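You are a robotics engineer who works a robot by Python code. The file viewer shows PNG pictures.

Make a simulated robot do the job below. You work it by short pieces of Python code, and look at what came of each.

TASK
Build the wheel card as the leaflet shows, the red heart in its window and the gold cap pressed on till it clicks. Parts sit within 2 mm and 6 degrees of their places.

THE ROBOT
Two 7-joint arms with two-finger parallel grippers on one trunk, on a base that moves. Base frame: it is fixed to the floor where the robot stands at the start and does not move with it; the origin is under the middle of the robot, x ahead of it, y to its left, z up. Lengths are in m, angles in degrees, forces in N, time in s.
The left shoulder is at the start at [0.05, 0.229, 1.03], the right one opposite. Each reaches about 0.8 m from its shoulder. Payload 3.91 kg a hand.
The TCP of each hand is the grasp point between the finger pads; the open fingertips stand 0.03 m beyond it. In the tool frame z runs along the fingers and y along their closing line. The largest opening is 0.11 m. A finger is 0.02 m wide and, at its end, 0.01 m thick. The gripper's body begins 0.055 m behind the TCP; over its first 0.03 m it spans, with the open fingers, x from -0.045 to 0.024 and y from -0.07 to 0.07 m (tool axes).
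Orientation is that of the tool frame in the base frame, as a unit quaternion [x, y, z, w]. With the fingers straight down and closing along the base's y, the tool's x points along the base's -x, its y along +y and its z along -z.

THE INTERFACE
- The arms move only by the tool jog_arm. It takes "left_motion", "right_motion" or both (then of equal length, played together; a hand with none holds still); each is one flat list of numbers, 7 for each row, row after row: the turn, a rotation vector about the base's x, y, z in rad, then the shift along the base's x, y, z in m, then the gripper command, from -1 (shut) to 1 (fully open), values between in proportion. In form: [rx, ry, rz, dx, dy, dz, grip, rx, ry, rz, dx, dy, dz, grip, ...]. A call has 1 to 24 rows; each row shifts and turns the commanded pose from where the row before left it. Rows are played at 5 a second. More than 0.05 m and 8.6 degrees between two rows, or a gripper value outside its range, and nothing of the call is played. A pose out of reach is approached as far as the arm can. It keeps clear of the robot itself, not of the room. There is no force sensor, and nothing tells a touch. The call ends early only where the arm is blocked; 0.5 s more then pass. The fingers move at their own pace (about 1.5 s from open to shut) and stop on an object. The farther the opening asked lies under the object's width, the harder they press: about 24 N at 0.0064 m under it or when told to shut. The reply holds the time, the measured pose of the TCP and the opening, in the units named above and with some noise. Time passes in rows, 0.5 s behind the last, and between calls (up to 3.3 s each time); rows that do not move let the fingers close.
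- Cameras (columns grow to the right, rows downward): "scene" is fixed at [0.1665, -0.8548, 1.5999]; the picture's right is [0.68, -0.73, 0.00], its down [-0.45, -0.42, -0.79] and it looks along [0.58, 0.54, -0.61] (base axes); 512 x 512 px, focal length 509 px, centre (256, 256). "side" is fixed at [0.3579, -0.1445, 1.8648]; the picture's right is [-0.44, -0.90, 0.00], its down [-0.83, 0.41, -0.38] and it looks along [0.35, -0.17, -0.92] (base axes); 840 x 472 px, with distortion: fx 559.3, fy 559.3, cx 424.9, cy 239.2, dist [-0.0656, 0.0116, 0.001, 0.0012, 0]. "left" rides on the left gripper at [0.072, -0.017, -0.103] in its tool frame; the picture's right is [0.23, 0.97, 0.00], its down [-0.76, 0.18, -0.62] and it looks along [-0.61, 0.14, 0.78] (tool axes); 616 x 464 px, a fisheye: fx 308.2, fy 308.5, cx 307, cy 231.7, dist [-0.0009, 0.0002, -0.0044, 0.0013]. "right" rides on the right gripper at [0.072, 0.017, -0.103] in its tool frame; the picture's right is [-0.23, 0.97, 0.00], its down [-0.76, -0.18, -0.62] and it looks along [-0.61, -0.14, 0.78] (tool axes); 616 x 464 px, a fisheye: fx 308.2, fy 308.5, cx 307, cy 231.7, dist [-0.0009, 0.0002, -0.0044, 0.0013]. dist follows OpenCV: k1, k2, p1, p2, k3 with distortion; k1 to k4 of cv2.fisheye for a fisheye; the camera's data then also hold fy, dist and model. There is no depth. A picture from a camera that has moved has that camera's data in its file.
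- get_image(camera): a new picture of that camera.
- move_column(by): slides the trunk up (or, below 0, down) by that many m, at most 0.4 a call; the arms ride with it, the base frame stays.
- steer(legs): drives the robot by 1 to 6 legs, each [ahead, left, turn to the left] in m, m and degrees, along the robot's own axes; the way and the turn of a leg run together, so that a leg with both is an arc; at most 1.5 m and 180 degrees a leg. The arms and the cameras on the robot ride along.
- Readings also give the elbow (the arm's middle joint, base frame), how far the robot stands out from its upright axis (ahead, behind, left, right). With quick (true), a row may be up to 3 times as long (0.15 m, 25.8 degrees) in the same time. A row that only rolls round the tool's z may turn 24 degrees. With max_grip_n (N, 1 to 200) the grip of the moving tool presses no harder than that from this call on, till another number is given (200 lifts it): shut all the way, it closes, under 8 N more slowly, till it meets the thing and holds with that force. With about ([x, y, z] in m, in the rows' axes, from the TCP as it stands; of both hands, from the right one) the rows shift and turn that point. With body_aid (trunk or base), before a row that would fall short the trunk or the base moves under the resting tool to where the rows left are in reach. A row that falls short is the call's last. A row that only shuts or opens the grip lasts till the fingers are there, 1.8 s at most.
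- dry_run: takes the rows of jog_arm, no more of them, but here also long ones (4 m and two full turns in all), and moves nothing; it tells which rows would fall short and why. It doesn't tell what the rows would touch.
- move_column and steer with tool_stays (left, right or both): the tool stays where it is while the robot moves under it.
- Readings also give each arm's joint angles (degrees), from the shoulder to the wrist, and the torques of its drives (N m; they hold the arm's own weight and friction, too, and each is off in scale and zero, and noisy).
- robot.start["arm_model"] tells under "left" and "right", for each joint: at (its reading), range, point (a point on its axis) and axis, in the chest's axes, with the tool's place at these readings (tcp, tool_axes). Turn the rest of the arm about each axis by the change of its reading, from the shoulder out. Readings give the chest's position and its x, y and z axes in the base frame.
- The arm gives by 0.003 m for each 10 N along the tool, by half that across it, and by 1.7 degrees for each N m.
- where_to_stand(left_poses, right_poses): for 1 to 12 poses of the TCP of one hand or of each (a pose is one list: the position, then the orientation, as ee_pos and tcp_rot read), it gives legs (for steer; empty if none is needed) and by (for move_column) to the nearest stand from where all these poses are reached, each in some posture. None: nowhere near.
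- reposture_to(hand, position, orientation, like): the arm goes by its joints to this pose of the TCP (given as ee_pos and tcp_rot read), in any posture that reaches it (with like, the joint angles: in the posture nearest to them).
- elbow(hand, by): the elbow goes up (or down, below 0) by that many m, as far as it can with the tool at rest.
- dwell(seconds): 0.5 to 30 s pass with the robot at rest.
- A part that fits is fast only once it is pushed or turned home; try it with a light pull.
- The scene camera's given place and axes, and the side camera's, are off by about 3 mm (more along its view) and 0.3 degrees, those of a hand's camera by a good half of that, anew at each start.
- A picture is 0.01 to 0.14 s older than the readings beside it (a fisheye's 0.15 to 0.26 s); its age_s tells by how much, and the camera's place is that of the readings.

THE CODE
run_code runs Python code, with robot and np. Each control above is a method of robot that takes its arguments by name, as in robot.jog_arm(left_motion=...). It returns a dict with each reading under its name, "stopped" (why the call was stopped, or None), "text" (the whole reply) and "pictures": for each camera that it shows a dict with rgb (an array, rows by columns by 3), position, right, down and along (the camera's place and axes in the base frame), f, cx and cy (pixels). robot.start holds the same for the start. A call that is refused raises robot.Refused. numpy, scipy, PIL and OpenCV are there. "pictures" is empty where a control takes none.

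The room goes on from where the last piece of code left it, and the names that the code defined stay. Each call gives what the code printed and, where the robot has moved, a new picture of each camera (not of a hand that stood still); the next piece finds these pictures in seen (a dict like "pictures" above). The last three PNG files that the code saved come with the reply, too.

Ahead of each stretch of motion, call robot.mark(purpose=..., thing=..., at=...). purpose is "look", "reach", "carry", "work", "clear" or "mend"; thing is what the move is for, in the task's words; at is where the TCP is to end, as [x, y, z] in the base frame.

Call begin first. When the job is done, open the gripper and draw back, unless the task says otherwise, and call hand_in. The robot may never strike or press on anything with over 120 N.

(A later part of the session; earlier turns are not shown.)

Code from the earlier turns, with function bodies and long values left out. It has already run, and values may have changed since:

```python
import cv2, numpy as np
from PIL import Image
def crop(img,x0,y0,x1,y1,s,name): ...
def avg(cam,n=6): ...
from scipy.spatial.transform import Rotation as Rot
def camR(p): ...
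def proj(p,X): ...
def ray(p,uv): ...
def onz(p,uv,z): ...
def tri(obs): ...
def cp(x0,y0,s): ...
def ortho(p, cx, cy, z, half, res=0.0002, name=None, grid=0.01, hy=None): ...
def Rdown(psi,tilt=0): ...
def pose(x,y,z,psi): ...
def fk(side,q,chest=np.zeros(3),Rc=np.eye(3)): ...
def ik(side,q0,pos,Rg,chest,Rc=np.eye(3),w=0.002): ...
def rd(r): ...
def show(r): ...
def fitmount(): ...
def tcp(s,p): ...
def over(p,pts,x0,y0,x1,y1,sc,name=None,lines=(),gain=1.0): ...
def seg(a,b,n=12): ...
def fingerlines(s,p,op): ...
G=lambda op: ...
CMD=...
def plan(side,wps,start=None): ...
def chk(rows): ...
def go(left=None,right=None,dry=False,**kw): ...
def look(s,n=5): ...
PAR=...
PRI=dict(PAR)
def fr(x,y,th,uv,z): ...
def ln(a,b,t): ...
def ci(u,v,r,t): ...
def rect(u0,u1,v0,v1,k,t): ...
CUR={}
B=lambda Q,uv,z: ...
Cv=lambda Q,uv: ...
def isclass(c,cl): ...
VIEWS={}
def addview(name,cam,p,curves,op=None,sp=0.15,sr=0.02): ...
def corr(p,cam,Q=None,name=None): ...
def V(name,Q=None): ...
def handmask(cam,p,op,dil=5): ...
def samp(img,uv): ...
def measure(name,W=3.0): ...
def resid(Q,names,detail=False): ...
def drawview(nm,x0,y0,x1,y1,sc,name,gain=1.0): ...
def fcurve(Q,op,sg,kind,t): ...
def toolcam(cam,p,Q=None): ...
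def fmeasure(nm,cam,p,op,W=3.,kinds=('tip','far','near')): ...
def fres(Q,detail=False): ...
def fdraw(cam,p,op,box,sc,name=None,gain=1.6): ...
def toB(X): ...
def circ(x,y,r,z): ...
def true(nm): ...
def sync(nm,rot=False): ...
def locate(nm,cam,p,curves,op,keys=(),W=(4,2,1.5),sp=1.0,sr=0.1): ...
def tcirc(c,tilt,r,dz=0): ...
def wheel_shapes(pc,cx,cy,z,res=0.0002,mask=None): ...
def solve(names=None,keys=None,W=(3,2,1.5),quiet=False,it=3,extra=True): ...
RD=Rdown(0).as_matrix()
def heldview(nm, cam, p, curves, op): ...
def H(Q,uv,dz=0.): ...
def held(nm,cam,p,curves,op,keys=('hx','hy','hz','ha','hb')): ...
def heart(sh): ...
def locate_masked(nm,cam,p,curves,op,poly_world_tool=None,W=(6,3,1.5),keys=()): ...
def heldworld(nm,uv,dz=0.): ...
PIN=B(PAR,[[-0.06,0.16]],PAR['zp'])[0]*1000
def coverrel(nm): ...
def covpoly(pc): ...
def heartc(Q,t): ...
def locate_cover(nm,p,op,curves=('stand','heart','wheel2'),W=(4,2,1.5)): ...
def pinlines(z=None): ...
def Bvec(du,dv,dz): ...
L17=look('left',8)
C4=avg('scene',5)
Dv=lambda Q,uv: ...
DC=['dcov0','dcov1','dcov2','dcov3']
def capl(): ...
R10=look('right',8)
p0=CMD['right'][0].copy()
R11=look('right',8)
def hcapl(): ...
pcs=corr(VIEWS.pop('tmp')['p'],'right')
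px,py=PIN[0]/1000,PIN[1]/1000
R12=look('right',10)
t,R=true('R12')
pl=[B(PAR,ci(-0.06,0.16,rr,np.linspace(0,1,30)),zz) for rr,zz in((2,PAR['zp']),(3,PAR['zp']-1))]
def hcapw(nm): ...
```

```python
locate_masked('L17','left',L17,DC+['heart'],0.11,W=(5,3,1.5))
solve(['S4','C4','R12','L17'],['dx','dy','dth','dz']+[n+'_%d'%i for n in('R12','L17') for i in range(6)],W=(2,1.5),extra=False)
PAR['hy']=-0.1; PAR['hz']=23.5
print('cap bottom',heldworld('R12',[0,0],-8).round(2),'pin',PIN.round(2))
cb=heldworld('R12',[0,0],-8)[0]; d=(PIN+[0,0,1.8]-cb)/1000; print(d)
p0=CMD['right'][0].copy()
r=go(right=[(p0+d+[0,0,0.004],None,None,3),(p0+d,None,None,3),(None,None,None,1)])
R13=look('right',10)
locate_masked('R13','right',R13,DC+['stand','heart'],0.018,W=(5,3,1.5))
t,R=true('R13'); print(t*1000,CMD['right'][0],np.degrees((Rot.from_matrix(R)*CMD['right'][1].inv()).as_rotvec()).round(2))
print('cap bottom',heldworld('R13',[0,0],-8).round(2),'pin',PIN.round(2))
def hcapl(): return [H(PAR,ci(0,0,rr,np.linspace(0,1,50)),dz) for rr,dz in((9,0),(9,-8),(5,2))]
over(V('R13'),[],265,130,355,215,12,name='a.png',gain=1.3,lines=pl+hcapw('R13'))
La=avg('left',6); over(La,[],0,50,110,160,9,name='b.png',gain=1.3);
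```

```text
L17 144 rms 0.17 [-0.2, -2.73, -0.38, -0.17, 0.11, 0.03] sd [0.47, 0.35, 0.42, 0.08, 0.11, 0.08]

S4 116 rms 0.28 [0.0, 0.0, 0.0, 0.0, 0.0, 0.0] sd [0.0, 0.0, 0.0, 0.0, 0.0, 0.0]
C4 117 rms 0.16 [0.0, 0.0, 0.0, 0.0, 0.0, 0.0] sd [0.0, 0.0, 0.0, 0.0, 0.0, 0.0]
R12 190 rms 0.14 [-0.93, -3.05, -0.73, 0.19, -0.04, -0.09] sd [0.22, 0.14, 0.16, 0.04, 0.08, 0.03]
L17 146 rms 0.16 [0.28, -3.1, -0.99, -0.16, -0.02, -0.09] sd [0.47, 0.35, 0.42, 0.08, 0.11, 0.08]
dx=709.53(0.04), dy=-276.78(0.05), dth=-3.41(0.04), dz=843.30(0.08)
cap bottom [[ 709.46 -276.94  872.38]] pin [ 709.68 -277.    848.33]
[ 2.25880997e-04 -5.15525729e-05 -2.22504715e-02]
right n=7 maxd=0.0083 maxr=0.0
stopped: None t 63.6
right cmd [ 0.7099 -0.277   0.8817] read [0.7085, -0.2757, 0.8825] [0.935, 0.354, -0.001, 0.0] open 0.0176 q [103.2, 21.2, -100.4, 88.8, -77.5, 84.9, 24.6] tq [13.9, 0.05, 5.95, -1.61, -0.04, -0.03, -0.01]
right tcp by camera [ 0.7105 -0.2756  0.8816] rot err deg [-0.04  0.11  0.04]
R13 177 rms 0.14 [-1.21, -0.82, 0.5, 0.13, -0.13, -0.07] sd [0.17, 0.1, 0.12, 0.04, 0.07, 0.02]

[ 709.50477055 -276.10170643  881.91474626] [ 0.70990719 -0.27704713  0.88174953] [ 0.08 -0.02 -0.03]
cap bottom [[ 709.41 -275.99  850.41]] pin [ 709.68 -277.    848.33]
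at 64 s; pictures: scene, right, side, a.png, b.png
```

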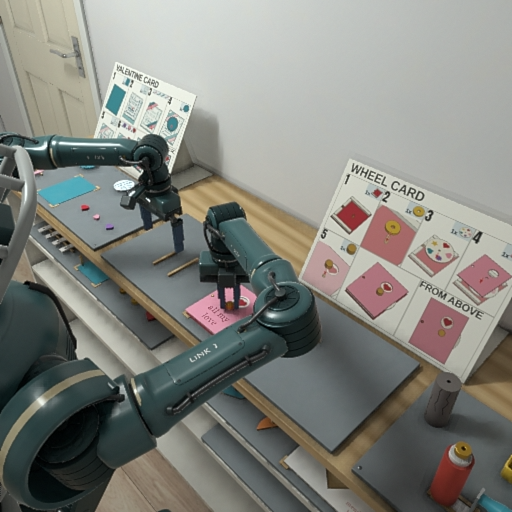

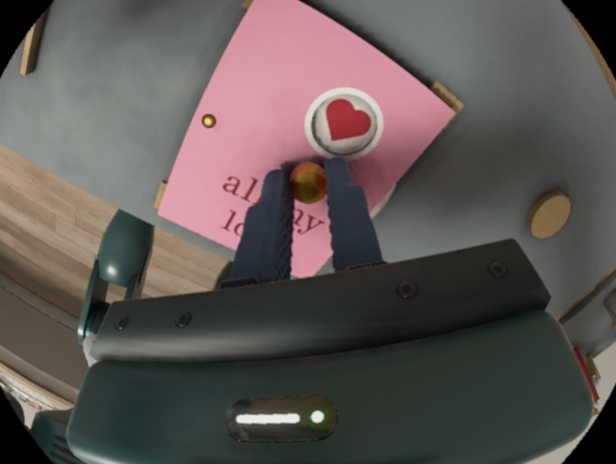

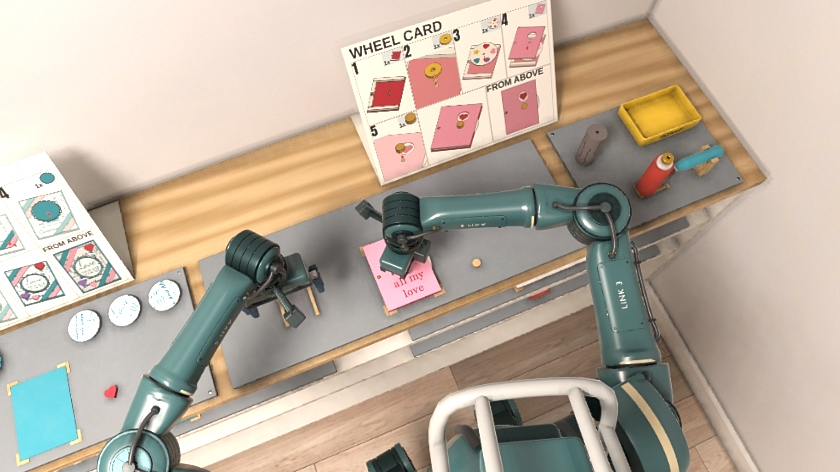

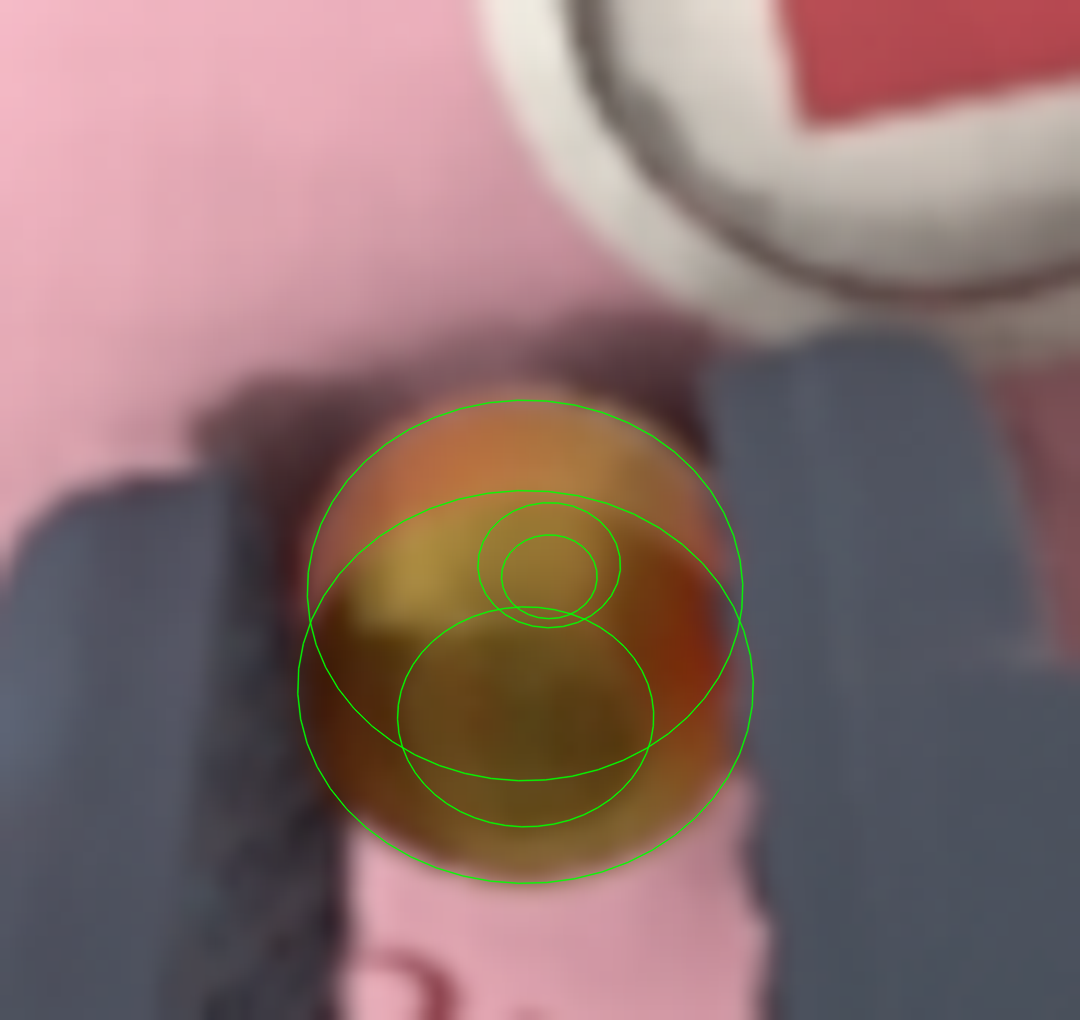

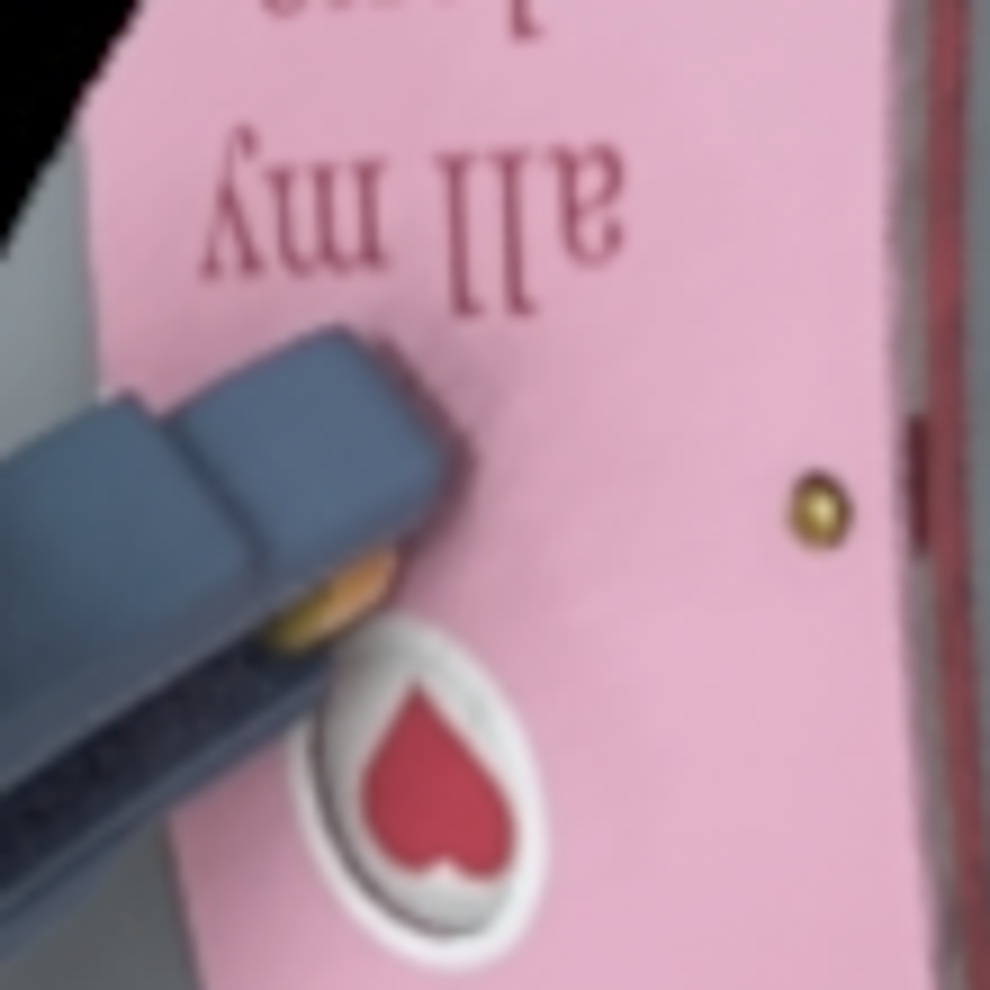

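```python
def capcheck(nm,n=10,op=0.018,fig='a.png'):
    p=look('right',n); locate_masked(nm,'right',p,DC+['stand','heart'],op,W=(5,3,1.5))
    t,R=true(nm); print('tcp',(t*1000).round(2),'cmd',(CMD['right'][0]*1000).round(2),'rot',np.degrees((Rot.from_matrix(R)*CMD['right'][1].inv()).as_rotvec()).round(2))
    print('cap bottom if unslipped',heldworld(nm,[0,0],-8).round(2),'pin',PIN.round(2))
    over(V(nm),[],265,130,355,215,12,name=fig,gain=1.3,lines=hcapw(nm)); return p
p0=CMD['right'][0].copy()
r=go(right=[(p0+[0.00027,-0.0010,-0.001],None,None,2),(None,None,None,2)])
R14=capcheck('R14')
```

```text
right n=4 maxd=0.0007 maxr=0.0
stopped: None t 64.5
right cmd [ 0.7102 -0.278   0.8807] read [0.7088, -0.2782, 0.8811] [0.935, 0.354, -0.001, 0.0] open 0.0176 q [103.1, 21.4, -100.5, 88.9, -77.6, 84.8, 24.5] tq [13.99, 0.18, 6.01, -1.55, -0.05, -0.02, 0.03]
right tcp by camera [ 0.7105 -0.2791  0.8813] rot err deg [-0.15  0.04  0.14]
R14 176 rms 0.14 [-1.44, 1.39, -0.52, 0.26, -0.07, -0.14] sd [0.17, 0.1, 0.11, 0.04, 0.07, 0.02]

tcp [ 709.11 -277.09  880.57] cmd [ 710.18 -278.05  880.75] rot [ 0.1  -0.03  0.  ]
cap bottom if unslipped [[ 709.02 -276.96  849.07]] pin [ 709.68 -277.    848.33]
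at 65 s; pictures: scene, side, a.png
```

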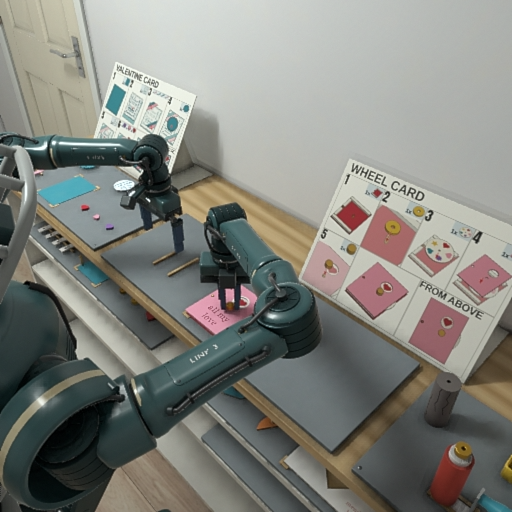

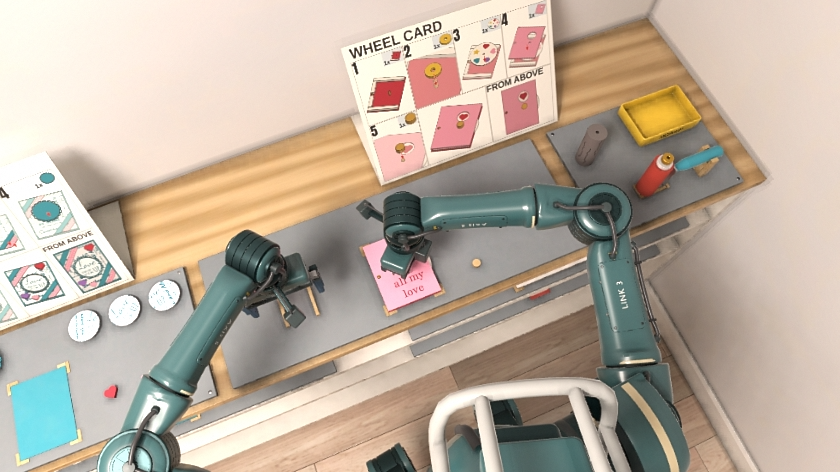

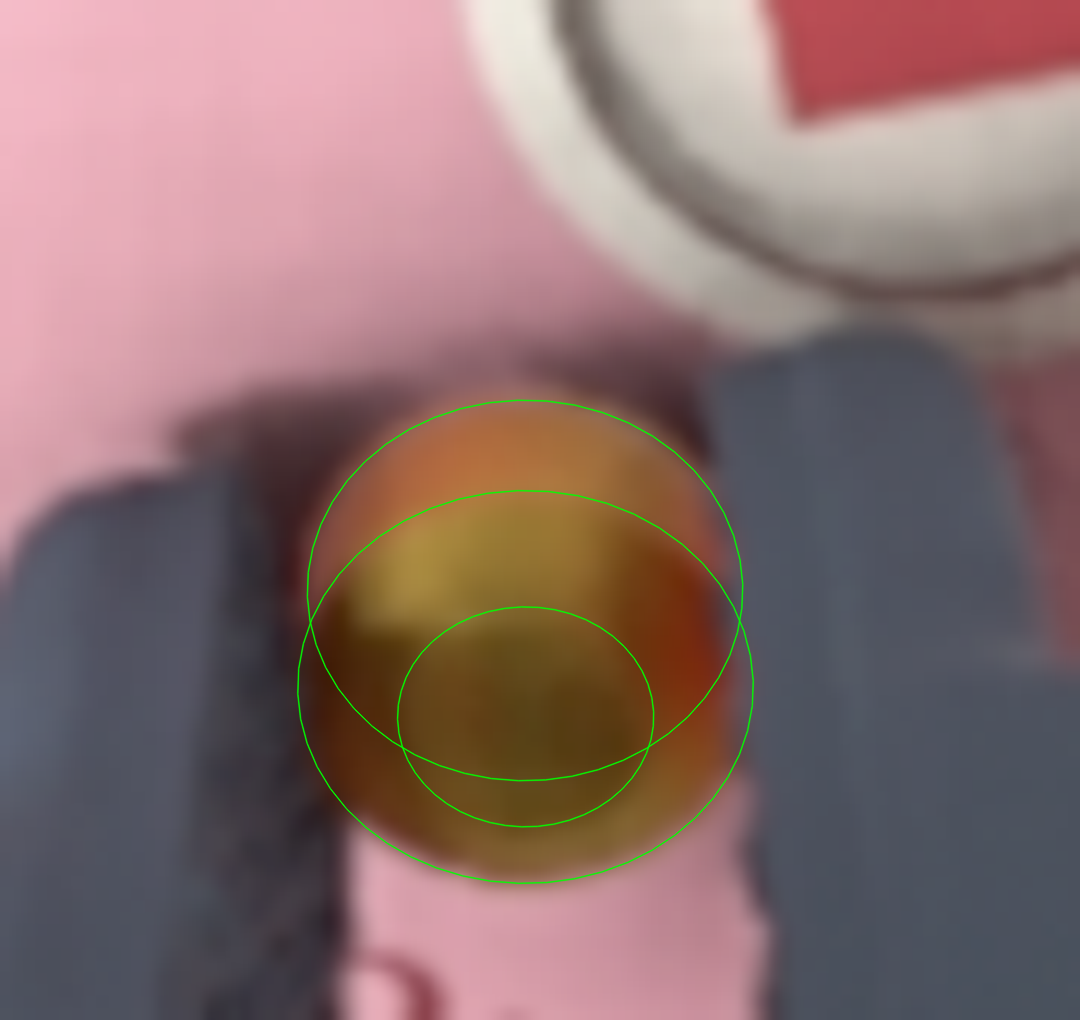

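```python
p0=CMD['right'][0].copy()
r=go(right=[(p0+[0.0006,0.0,-0.0003],None,None,1),(p0+[0.0006,0,-0.0042],None,None,4),(None,None,None,1)])
R15=capcheck('R15')
La=avg('left',6); over(La,[],0,50,110,160,9,name='b.png',gain=1.3);
```

```text
right n=6 maxd=0.0013 maxr=0.0
stopped: None t 65.8
right cmd [ 0.7108 -0.278   0.8765] read [0.7101, -0.2774, 0.8768] [0.935, 0.354, -0.001, 0.0] open 0.0176 q [102.7, 21.3, -100.7, 88.8, -77.9, 84.5, 24.5] tq [13.95, 0.21, 5.97, -1.37, -0.07, -0.09, 0.01]
right tcp by camera [ 0.712  -0.2767  0.8777] rot err deg [-0.08  0.01  0.17]
R15 176 rms 0.17 [-2.09, -0.82, -0.57, 0.19, -0.08, -0.15] sd [0.16, 0.1, 0.11, 0.04, 0.06, 0.02]

tcp [ 709.94 -277.    876.97] cmd [ 710.78 -278.05  876.55] rot [ 0.11 -0.07  0.01]
cap bottom if unslipped [[ 709.88 -276.87  845.47]] pin [ 709.68 -277.    848.33]
at 66 s; pictures: scene, right, side, a.png, b.png
```

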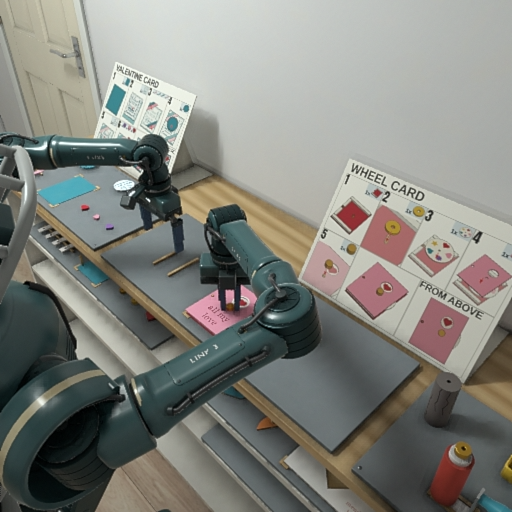

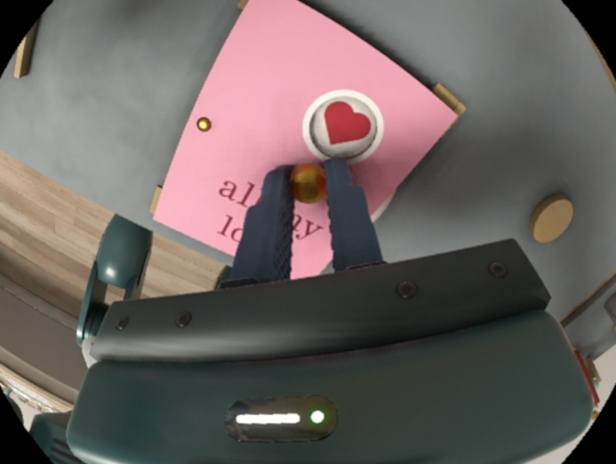

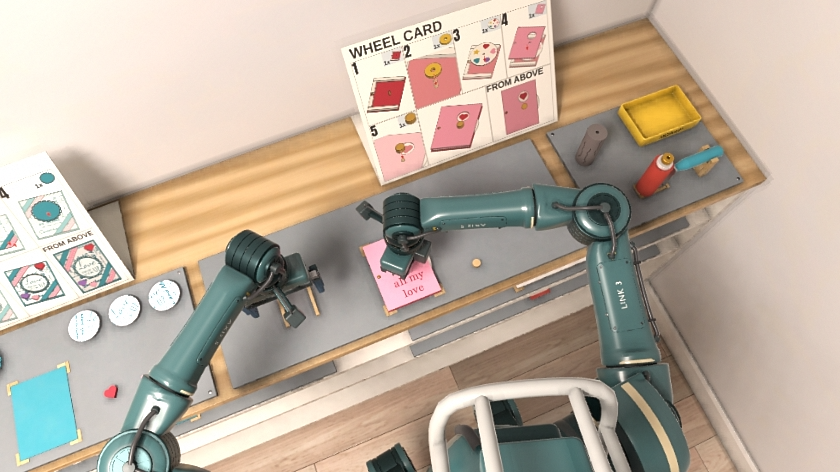

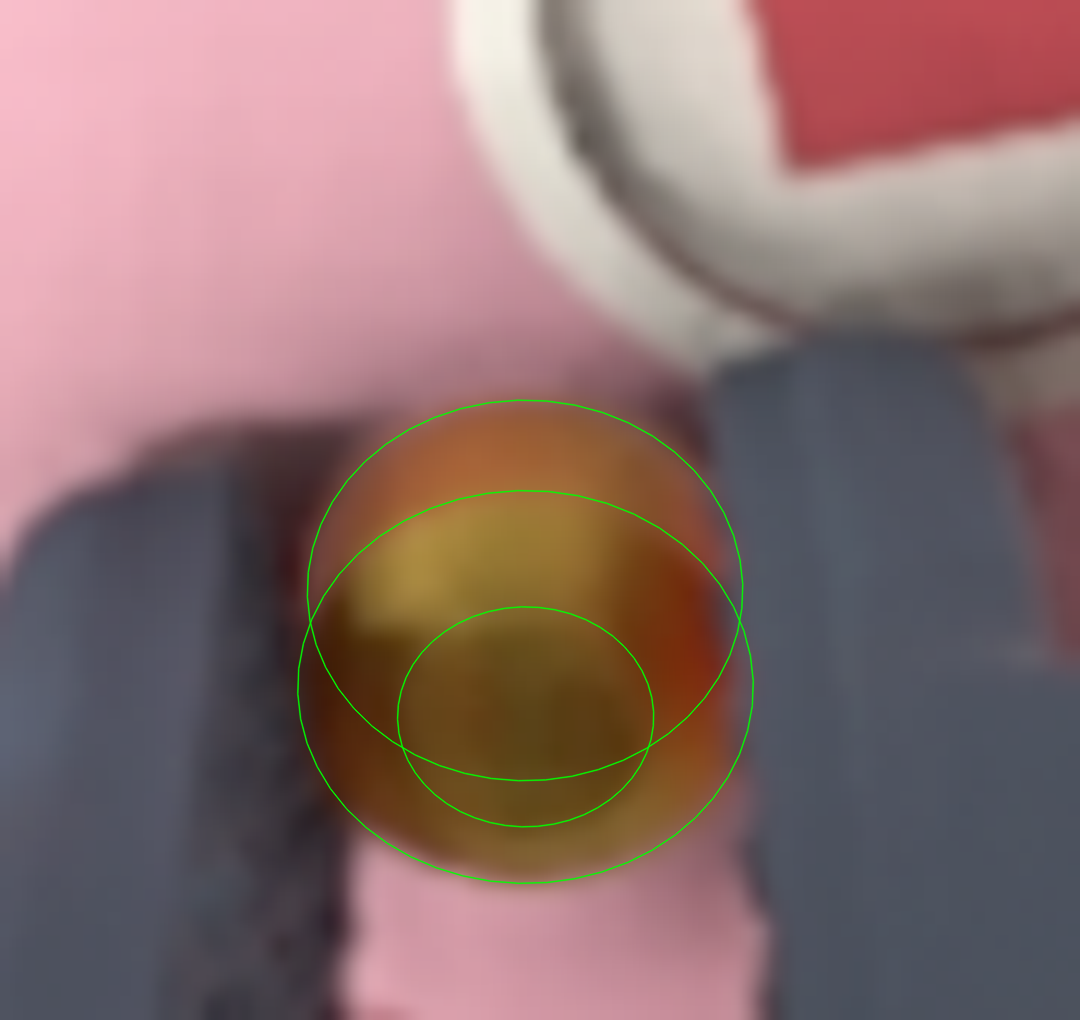

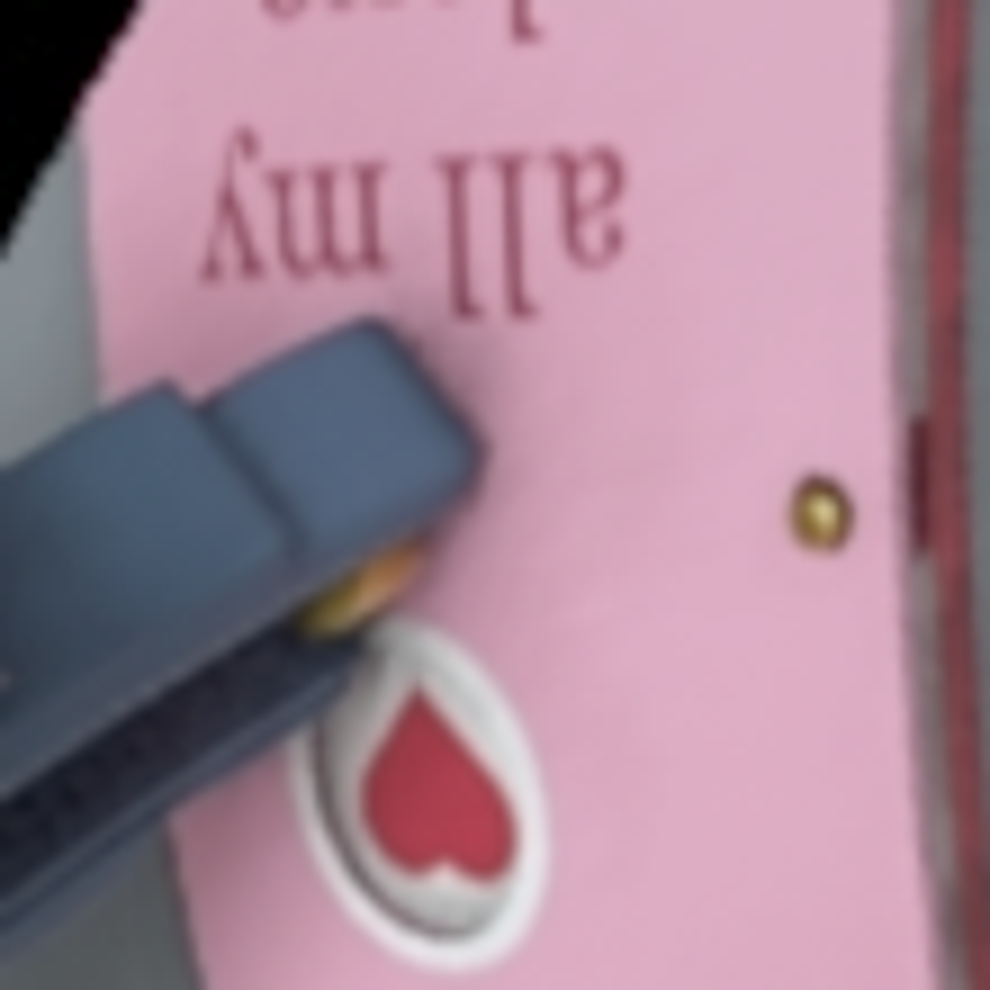

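```python
robot.mark(purpose='work',thing='gold cap',at=[round(px,4),round(py,4),0.8748])
p0=CMD['right'][0].copy()
r=go(right=[(p0+[-0.0001,-0.0001,-0.001],None,None,2),(p0+[-0.0001,-0.0001,-0.005],None,None,3),(None,None,None,1)],max_grip_n=24)
R16=capcheck('R16')
La=avg('left',6); over(La,[],0,50,110,160,9,name='b.png',gain=1.3);
```

```text
right n=6 maxd=0.0018 maxr=0.0
stopped: None t 67.1
right cmd [ 0.7107 -0.2781  0.8715] read [0.7096, -0.2777, 0.8763] [0.936, 0.352, 0.001, 0.0] open 0.0171 q [102.6, 21.4, -100.7, 89.0, -78.1, 84.3, 24.7] tq [10.17, -1.02, 3.27, -0.9, -0.08, -0.27, 0.02]
right tcp by camera [ 0.7107 -0.2766  0.8768] rot err deg [ 0.09 -0.17  0.06]
R16 176 rms 0.16 [-1.4, -1.23, -0.25, 0.16, -0.09, -0.08] sd [0.16, 0.09, 0.11, 0.03, 0.06, 0.02]

tcp [ 709.46 -277.42  876.38] cmd [ 710.68 -278.15  871.55] rot [ 0.25 -0.26 -0.02]
cap bottom if unslipped [[ 709.5  -277.21  844.88]] pin [ 709.68 -277.    848.33]
at 67 s; pictures: scene, side, a.png, b.png
```

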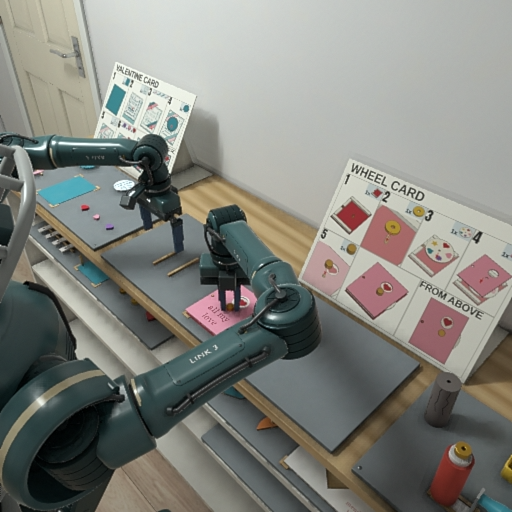

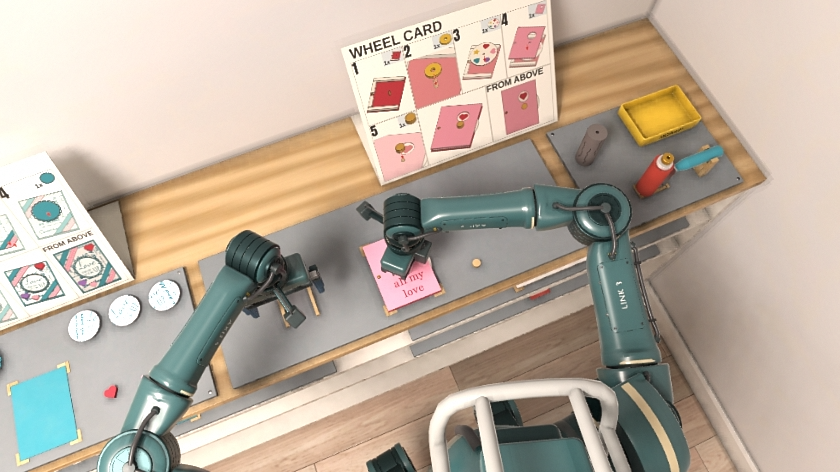

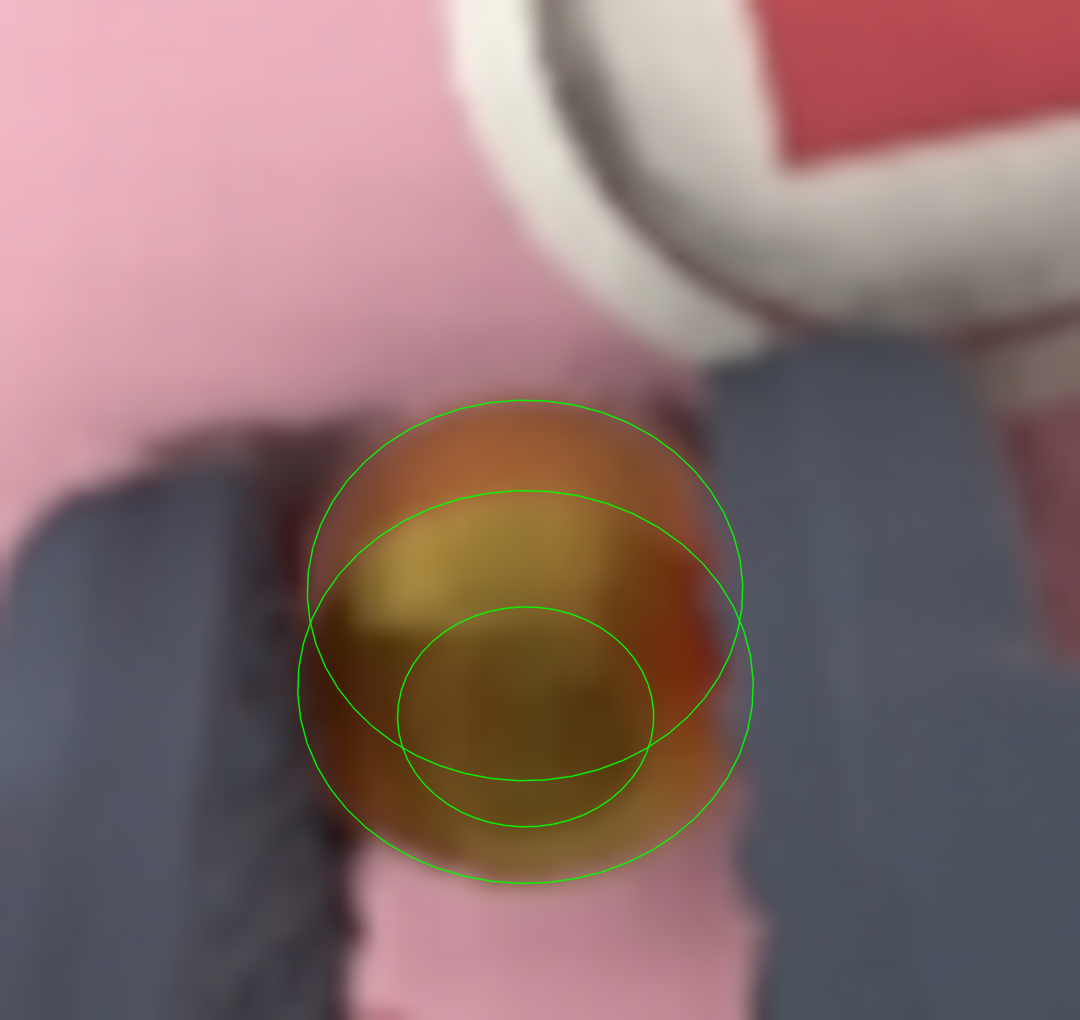

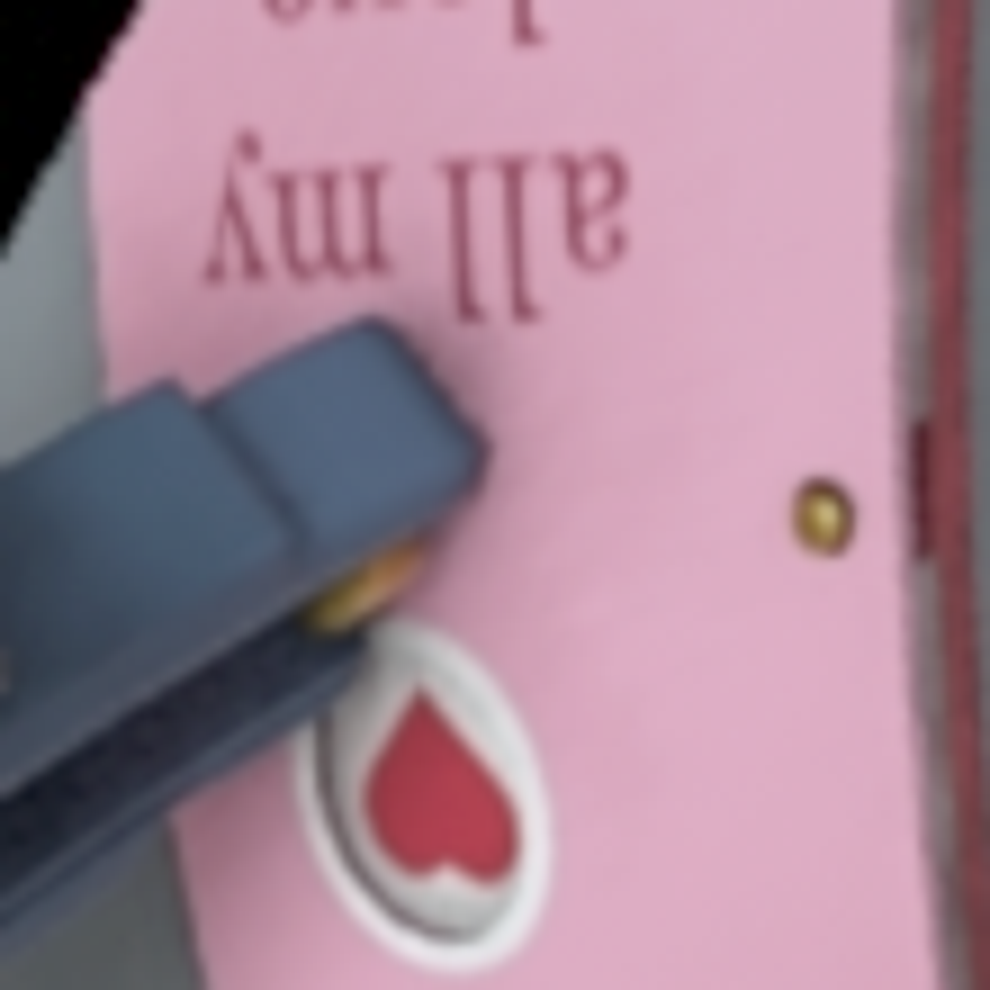

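```python
p0=CMD['right'][0].copy()
r=go(right=[(p0+[0,0,-0.004],None,None,4),(None,None,None,1)])
R17=capcheck('R17')
La=avg('left',6); over(La,[],0,50,110,160,9,name='b.png',gain=1.3);
```

```text
right n=5 maxd=0.0014 maxr=0.0
stopped: None t 68.2
right cmd [ 0.7107 -0.2781  0.8675] read [0.7113, -0.277, 0.8753] [0.936, 0.353, 0.002, 0.0] open 0.0172 q [102.4, 21.4, -100.7, 89.0, -78.3, 84.1, 24.7] tq [8.0, -1.16, 2.05, -0.44, -0.07, -0.46, 0.05]
right tcp by camera [ 0.7113 -0.2772  0.8747] rot err deg [ 0.01 -0.21  0.14]
R17 176 rms 0.18 [-1.82, -0.78, 0.83, 0.25, -0.1, -0.14] sd [0.16, 0.09, 0.11, 0.04, 0.06, 0.02]

tcp [ 709.54 -277.39  875.32] cmd [ 710.68 -278.15  867.55] rot [ 0.26 -0.31 -0.  ]
cap bottom if unslipped [[ 709.6  -277.18  843.82]] pin [ 709.68 -277.    848.33]
at 68 s; pictures: scene, side, a.png, b.png
```

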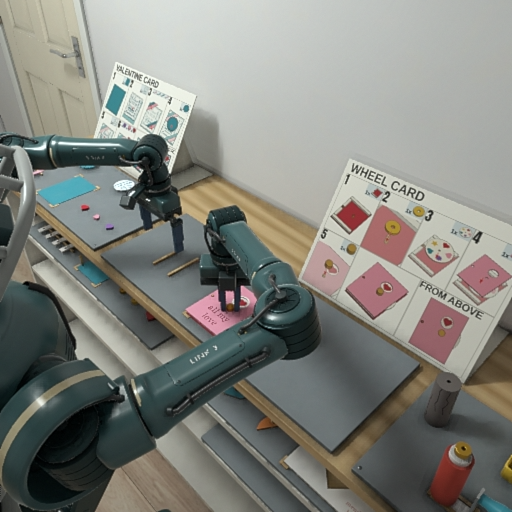

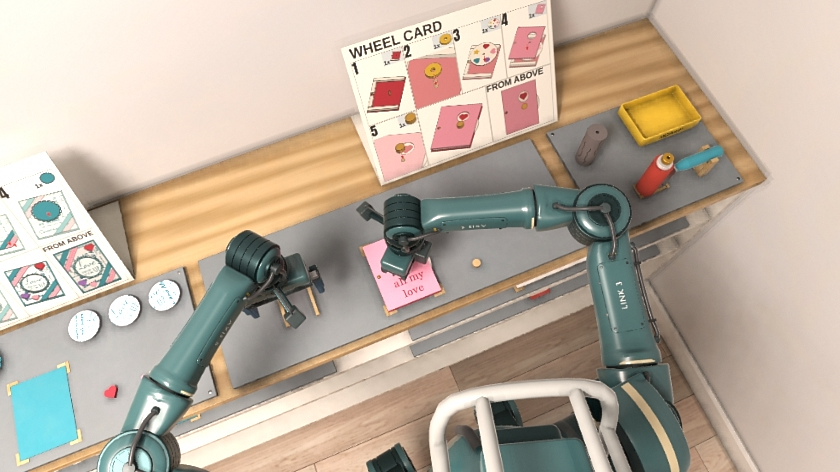

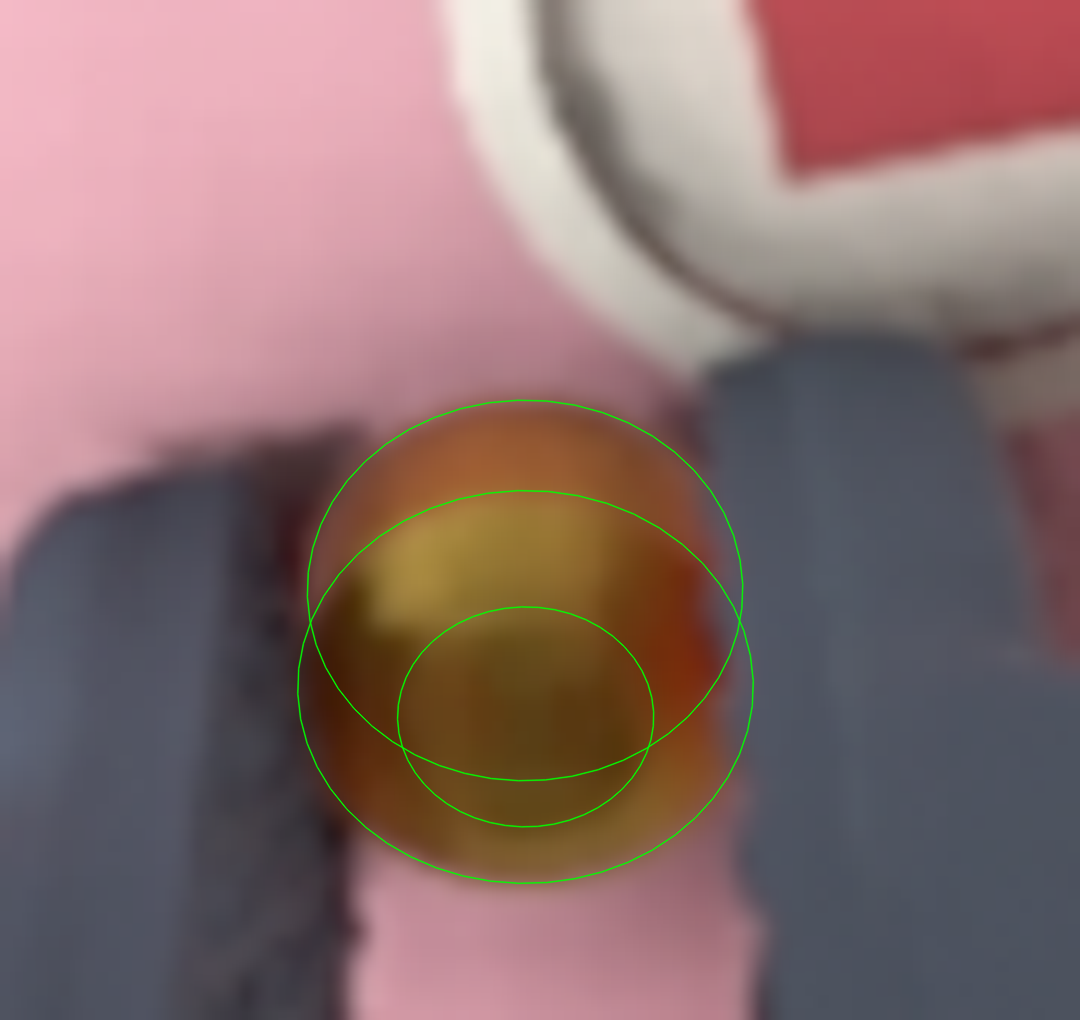

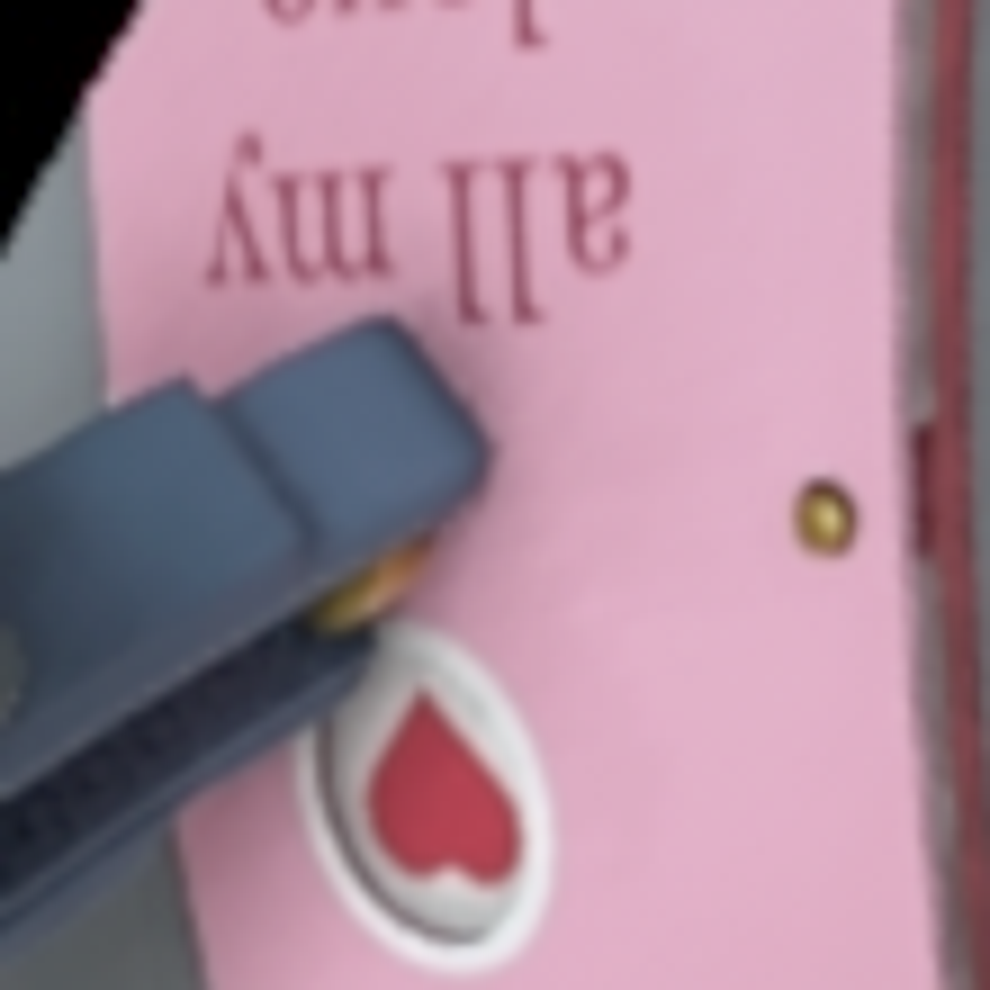

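```python
p0=CMD['right'][0].copy()
r=go(right=[(p0+[0,0,-0.0035],None,None,3),(None,None,None,1)])
R18=capcheck('R18')
ims=[over(p,[],285,155,335,212,9,gain=1.4) for p in(R15,R16,R17,R18)]
Image.fromarray(np.hstack(ims)).save('b.png')
for p in(R15,R16,R17,R18):
    col=p['rgb'][192:210,306:311].astype(float).mean(1)[:,2]; g=np.gradient(col); i=g.argmax(); w=g[i-2:i+3].clip(0); print('far edge row',192+(np.arange(i-2,i+3)*w).sum()/w.sum())
```

```text
right n=4 maxd=0.0017 maxr=0.0
stopped: None t 69.1
right cmd [ 0.7107 -0.2781  0.864 ] read [0.7098, -0.2767, 0.8748] [0.936, 0.353, 0.002, 0.0] open 0.0171 q [102.3, 21.4, -100.7, 88.9, -78.4, 84.0, 24.6] tq [6.17, -1.73, 0.81, -0.52, -0.08, -0.57, 0.03]
right tcp by camera [ 0.7118 -0.2776  0.8752] rot err deg [ 0.11 -0.24  0.06]
R18 176 rms 0.17 [-2.34, -0.1, -0.91, 0.22, -0.13, -0.05] sd [0.15, 0.09, 0.11, 0.03, 0.06, 0.02]

tcp [ 709.64 -277.29  874.06] cmd [ 710.68 -278.15  864.05] rot [ 0.33 -0.37  0.01]
cap bottom if unslipped [[ 709.74 -277.04  842.56]] pin [ 709.68 -277.    848.33]
far edge row 203.14794520547946
far edge row 203.2083769633508
far edge row 203.2145922746781
far edge row 204.88242142025612
at 69 s; pictures: scene, side, a.png, b.png
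```

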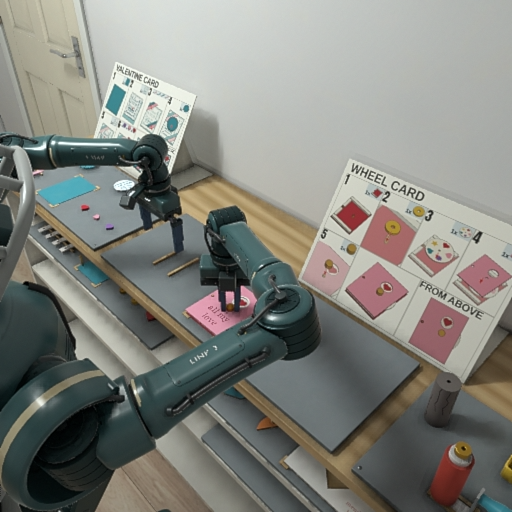

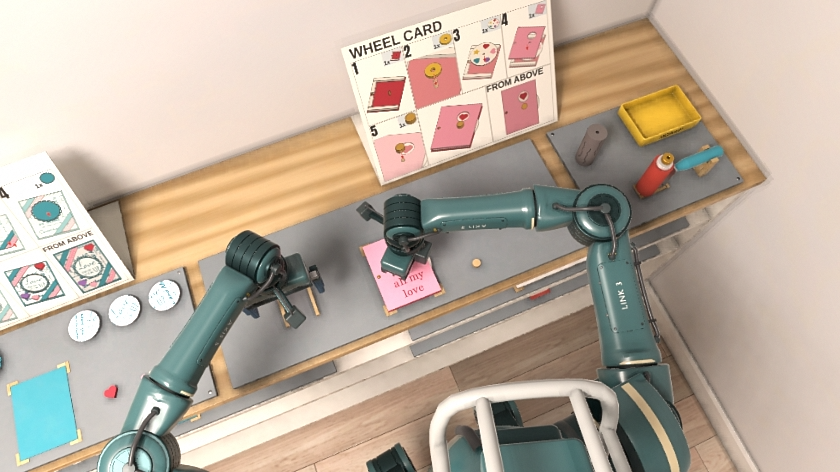

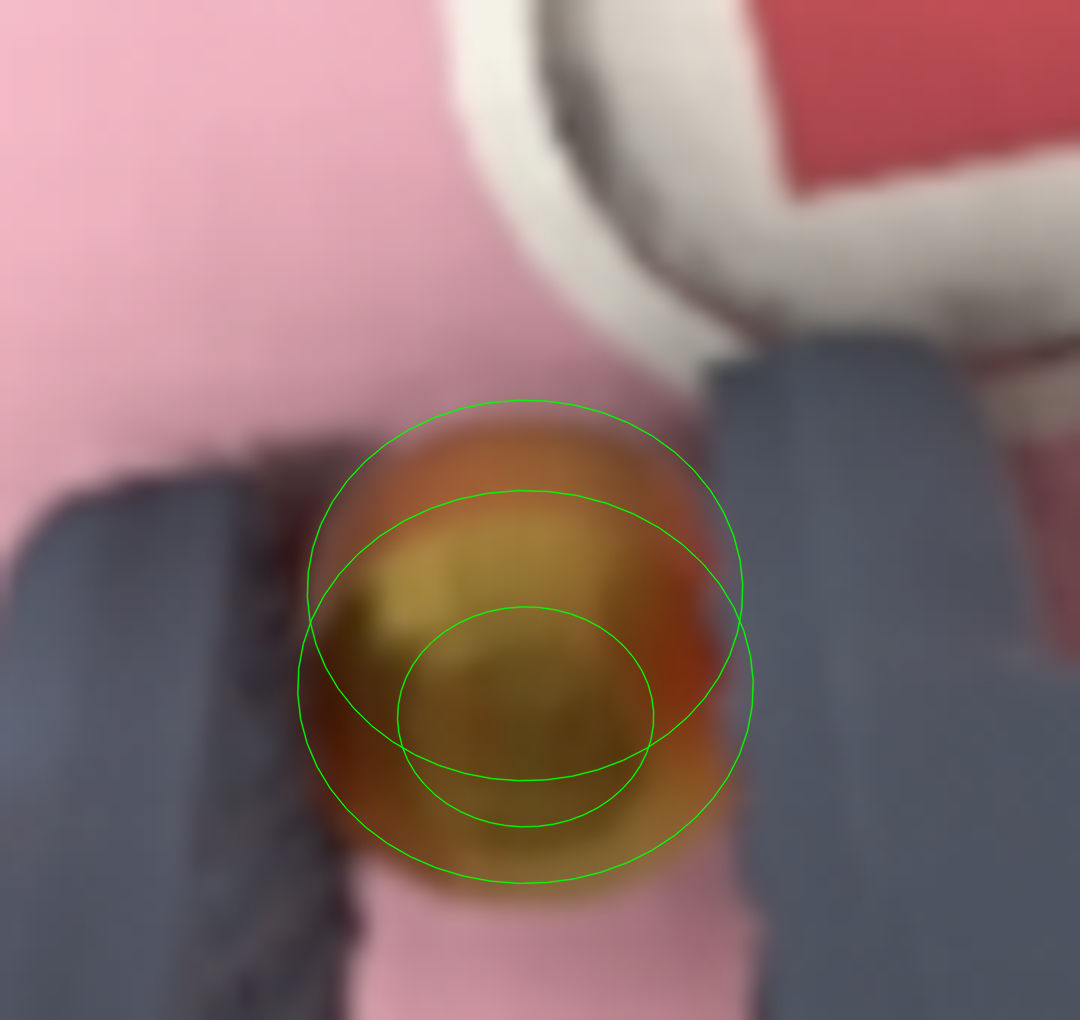

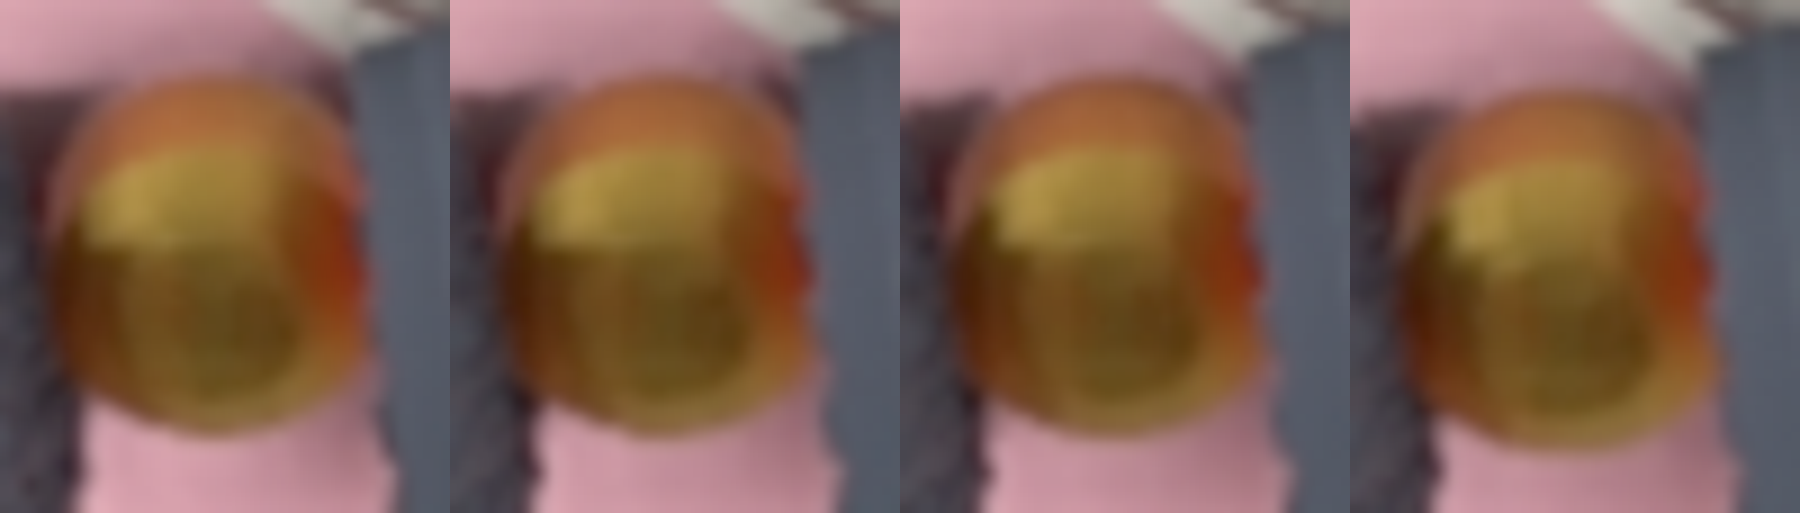

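```python
p0=CMD['right'][0].copy()
r=go(right=[([p0[0],p0[1],0.8735],None,None,3),([p0[0],p0[1],0.8763],None,None,3),(None,None,None,2)],max_grip_n=10)
R19=look('right',10)
locate_masked('R19','right',R19,DC+['heart'],0.018,W=(5,3,1.5)); t,R=true('R19'); print('hand against the card',(t*1000).round(2))
col=R19['rgb'][192:210,306:311].astype(float).mean(1)[:,2]; g=np.gradient(col); i=g.argmax(); w=g[i-2:i+3].clip(0); print('far edge row',192+(np.arange(i-2,i+3)*w).sum()/w.sum())
for p in(R17,R18,R19):
    m=(p['rgb'][190:250,525:590].astype(float)@[1,0,-1])>35; yy,xx=np.nonzero(m); print('rest centroid',xx.mean().round(2),yy.mean().round(2))
Lb=avg('left',6)
Image.fromarray(np.hstack([over(p,[],0,0,135,200,5,gain=1.3) for p in(La,Lb)])).save('b.png')
Cb=avg('scene',5); Image.fromarray(np.hstack([over(p,[],178,285,250,348,10,gain=1.2) for p in(C4,Cb)])).save('a.png')
```

```text
right n=8 maxd=0.0042 maxr=0.0
stopped: None t 70.8
right cmd [ 0.7107 -0.2781  0.8763] read [0.7091, -0.2779, 0.8767] [0.936, 0.352, 0.0, 0.001] open 0.0175 q [102.6, 21.3, -100.6, 89.0, -78.1, 84.5, 24.7] tq [14.51, -0.16, 6.2, -1.51, -0.04, -0.07, 0.02]
right tcp by camera [ 0.7105 -0.2772  0.8773] rot err deg [-0.15 -0.05  0.02]
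R19 137 rms 0.20 [-0.92, -0.51, -3.0, 0.25, -0.11, -0.07] sd [0.17, 0.25, 0.13, 0.1, 0.07, 0.03]

hand against the card [ 709.75 -277.14  874.04]
far edge row 204.88771929824563
rest centroid 27.38 30.95
rest centroid 28.27 32.47
rest centroid 26.56 29.79
at 71 s; pictures: scene, side, b.png, a.png
```

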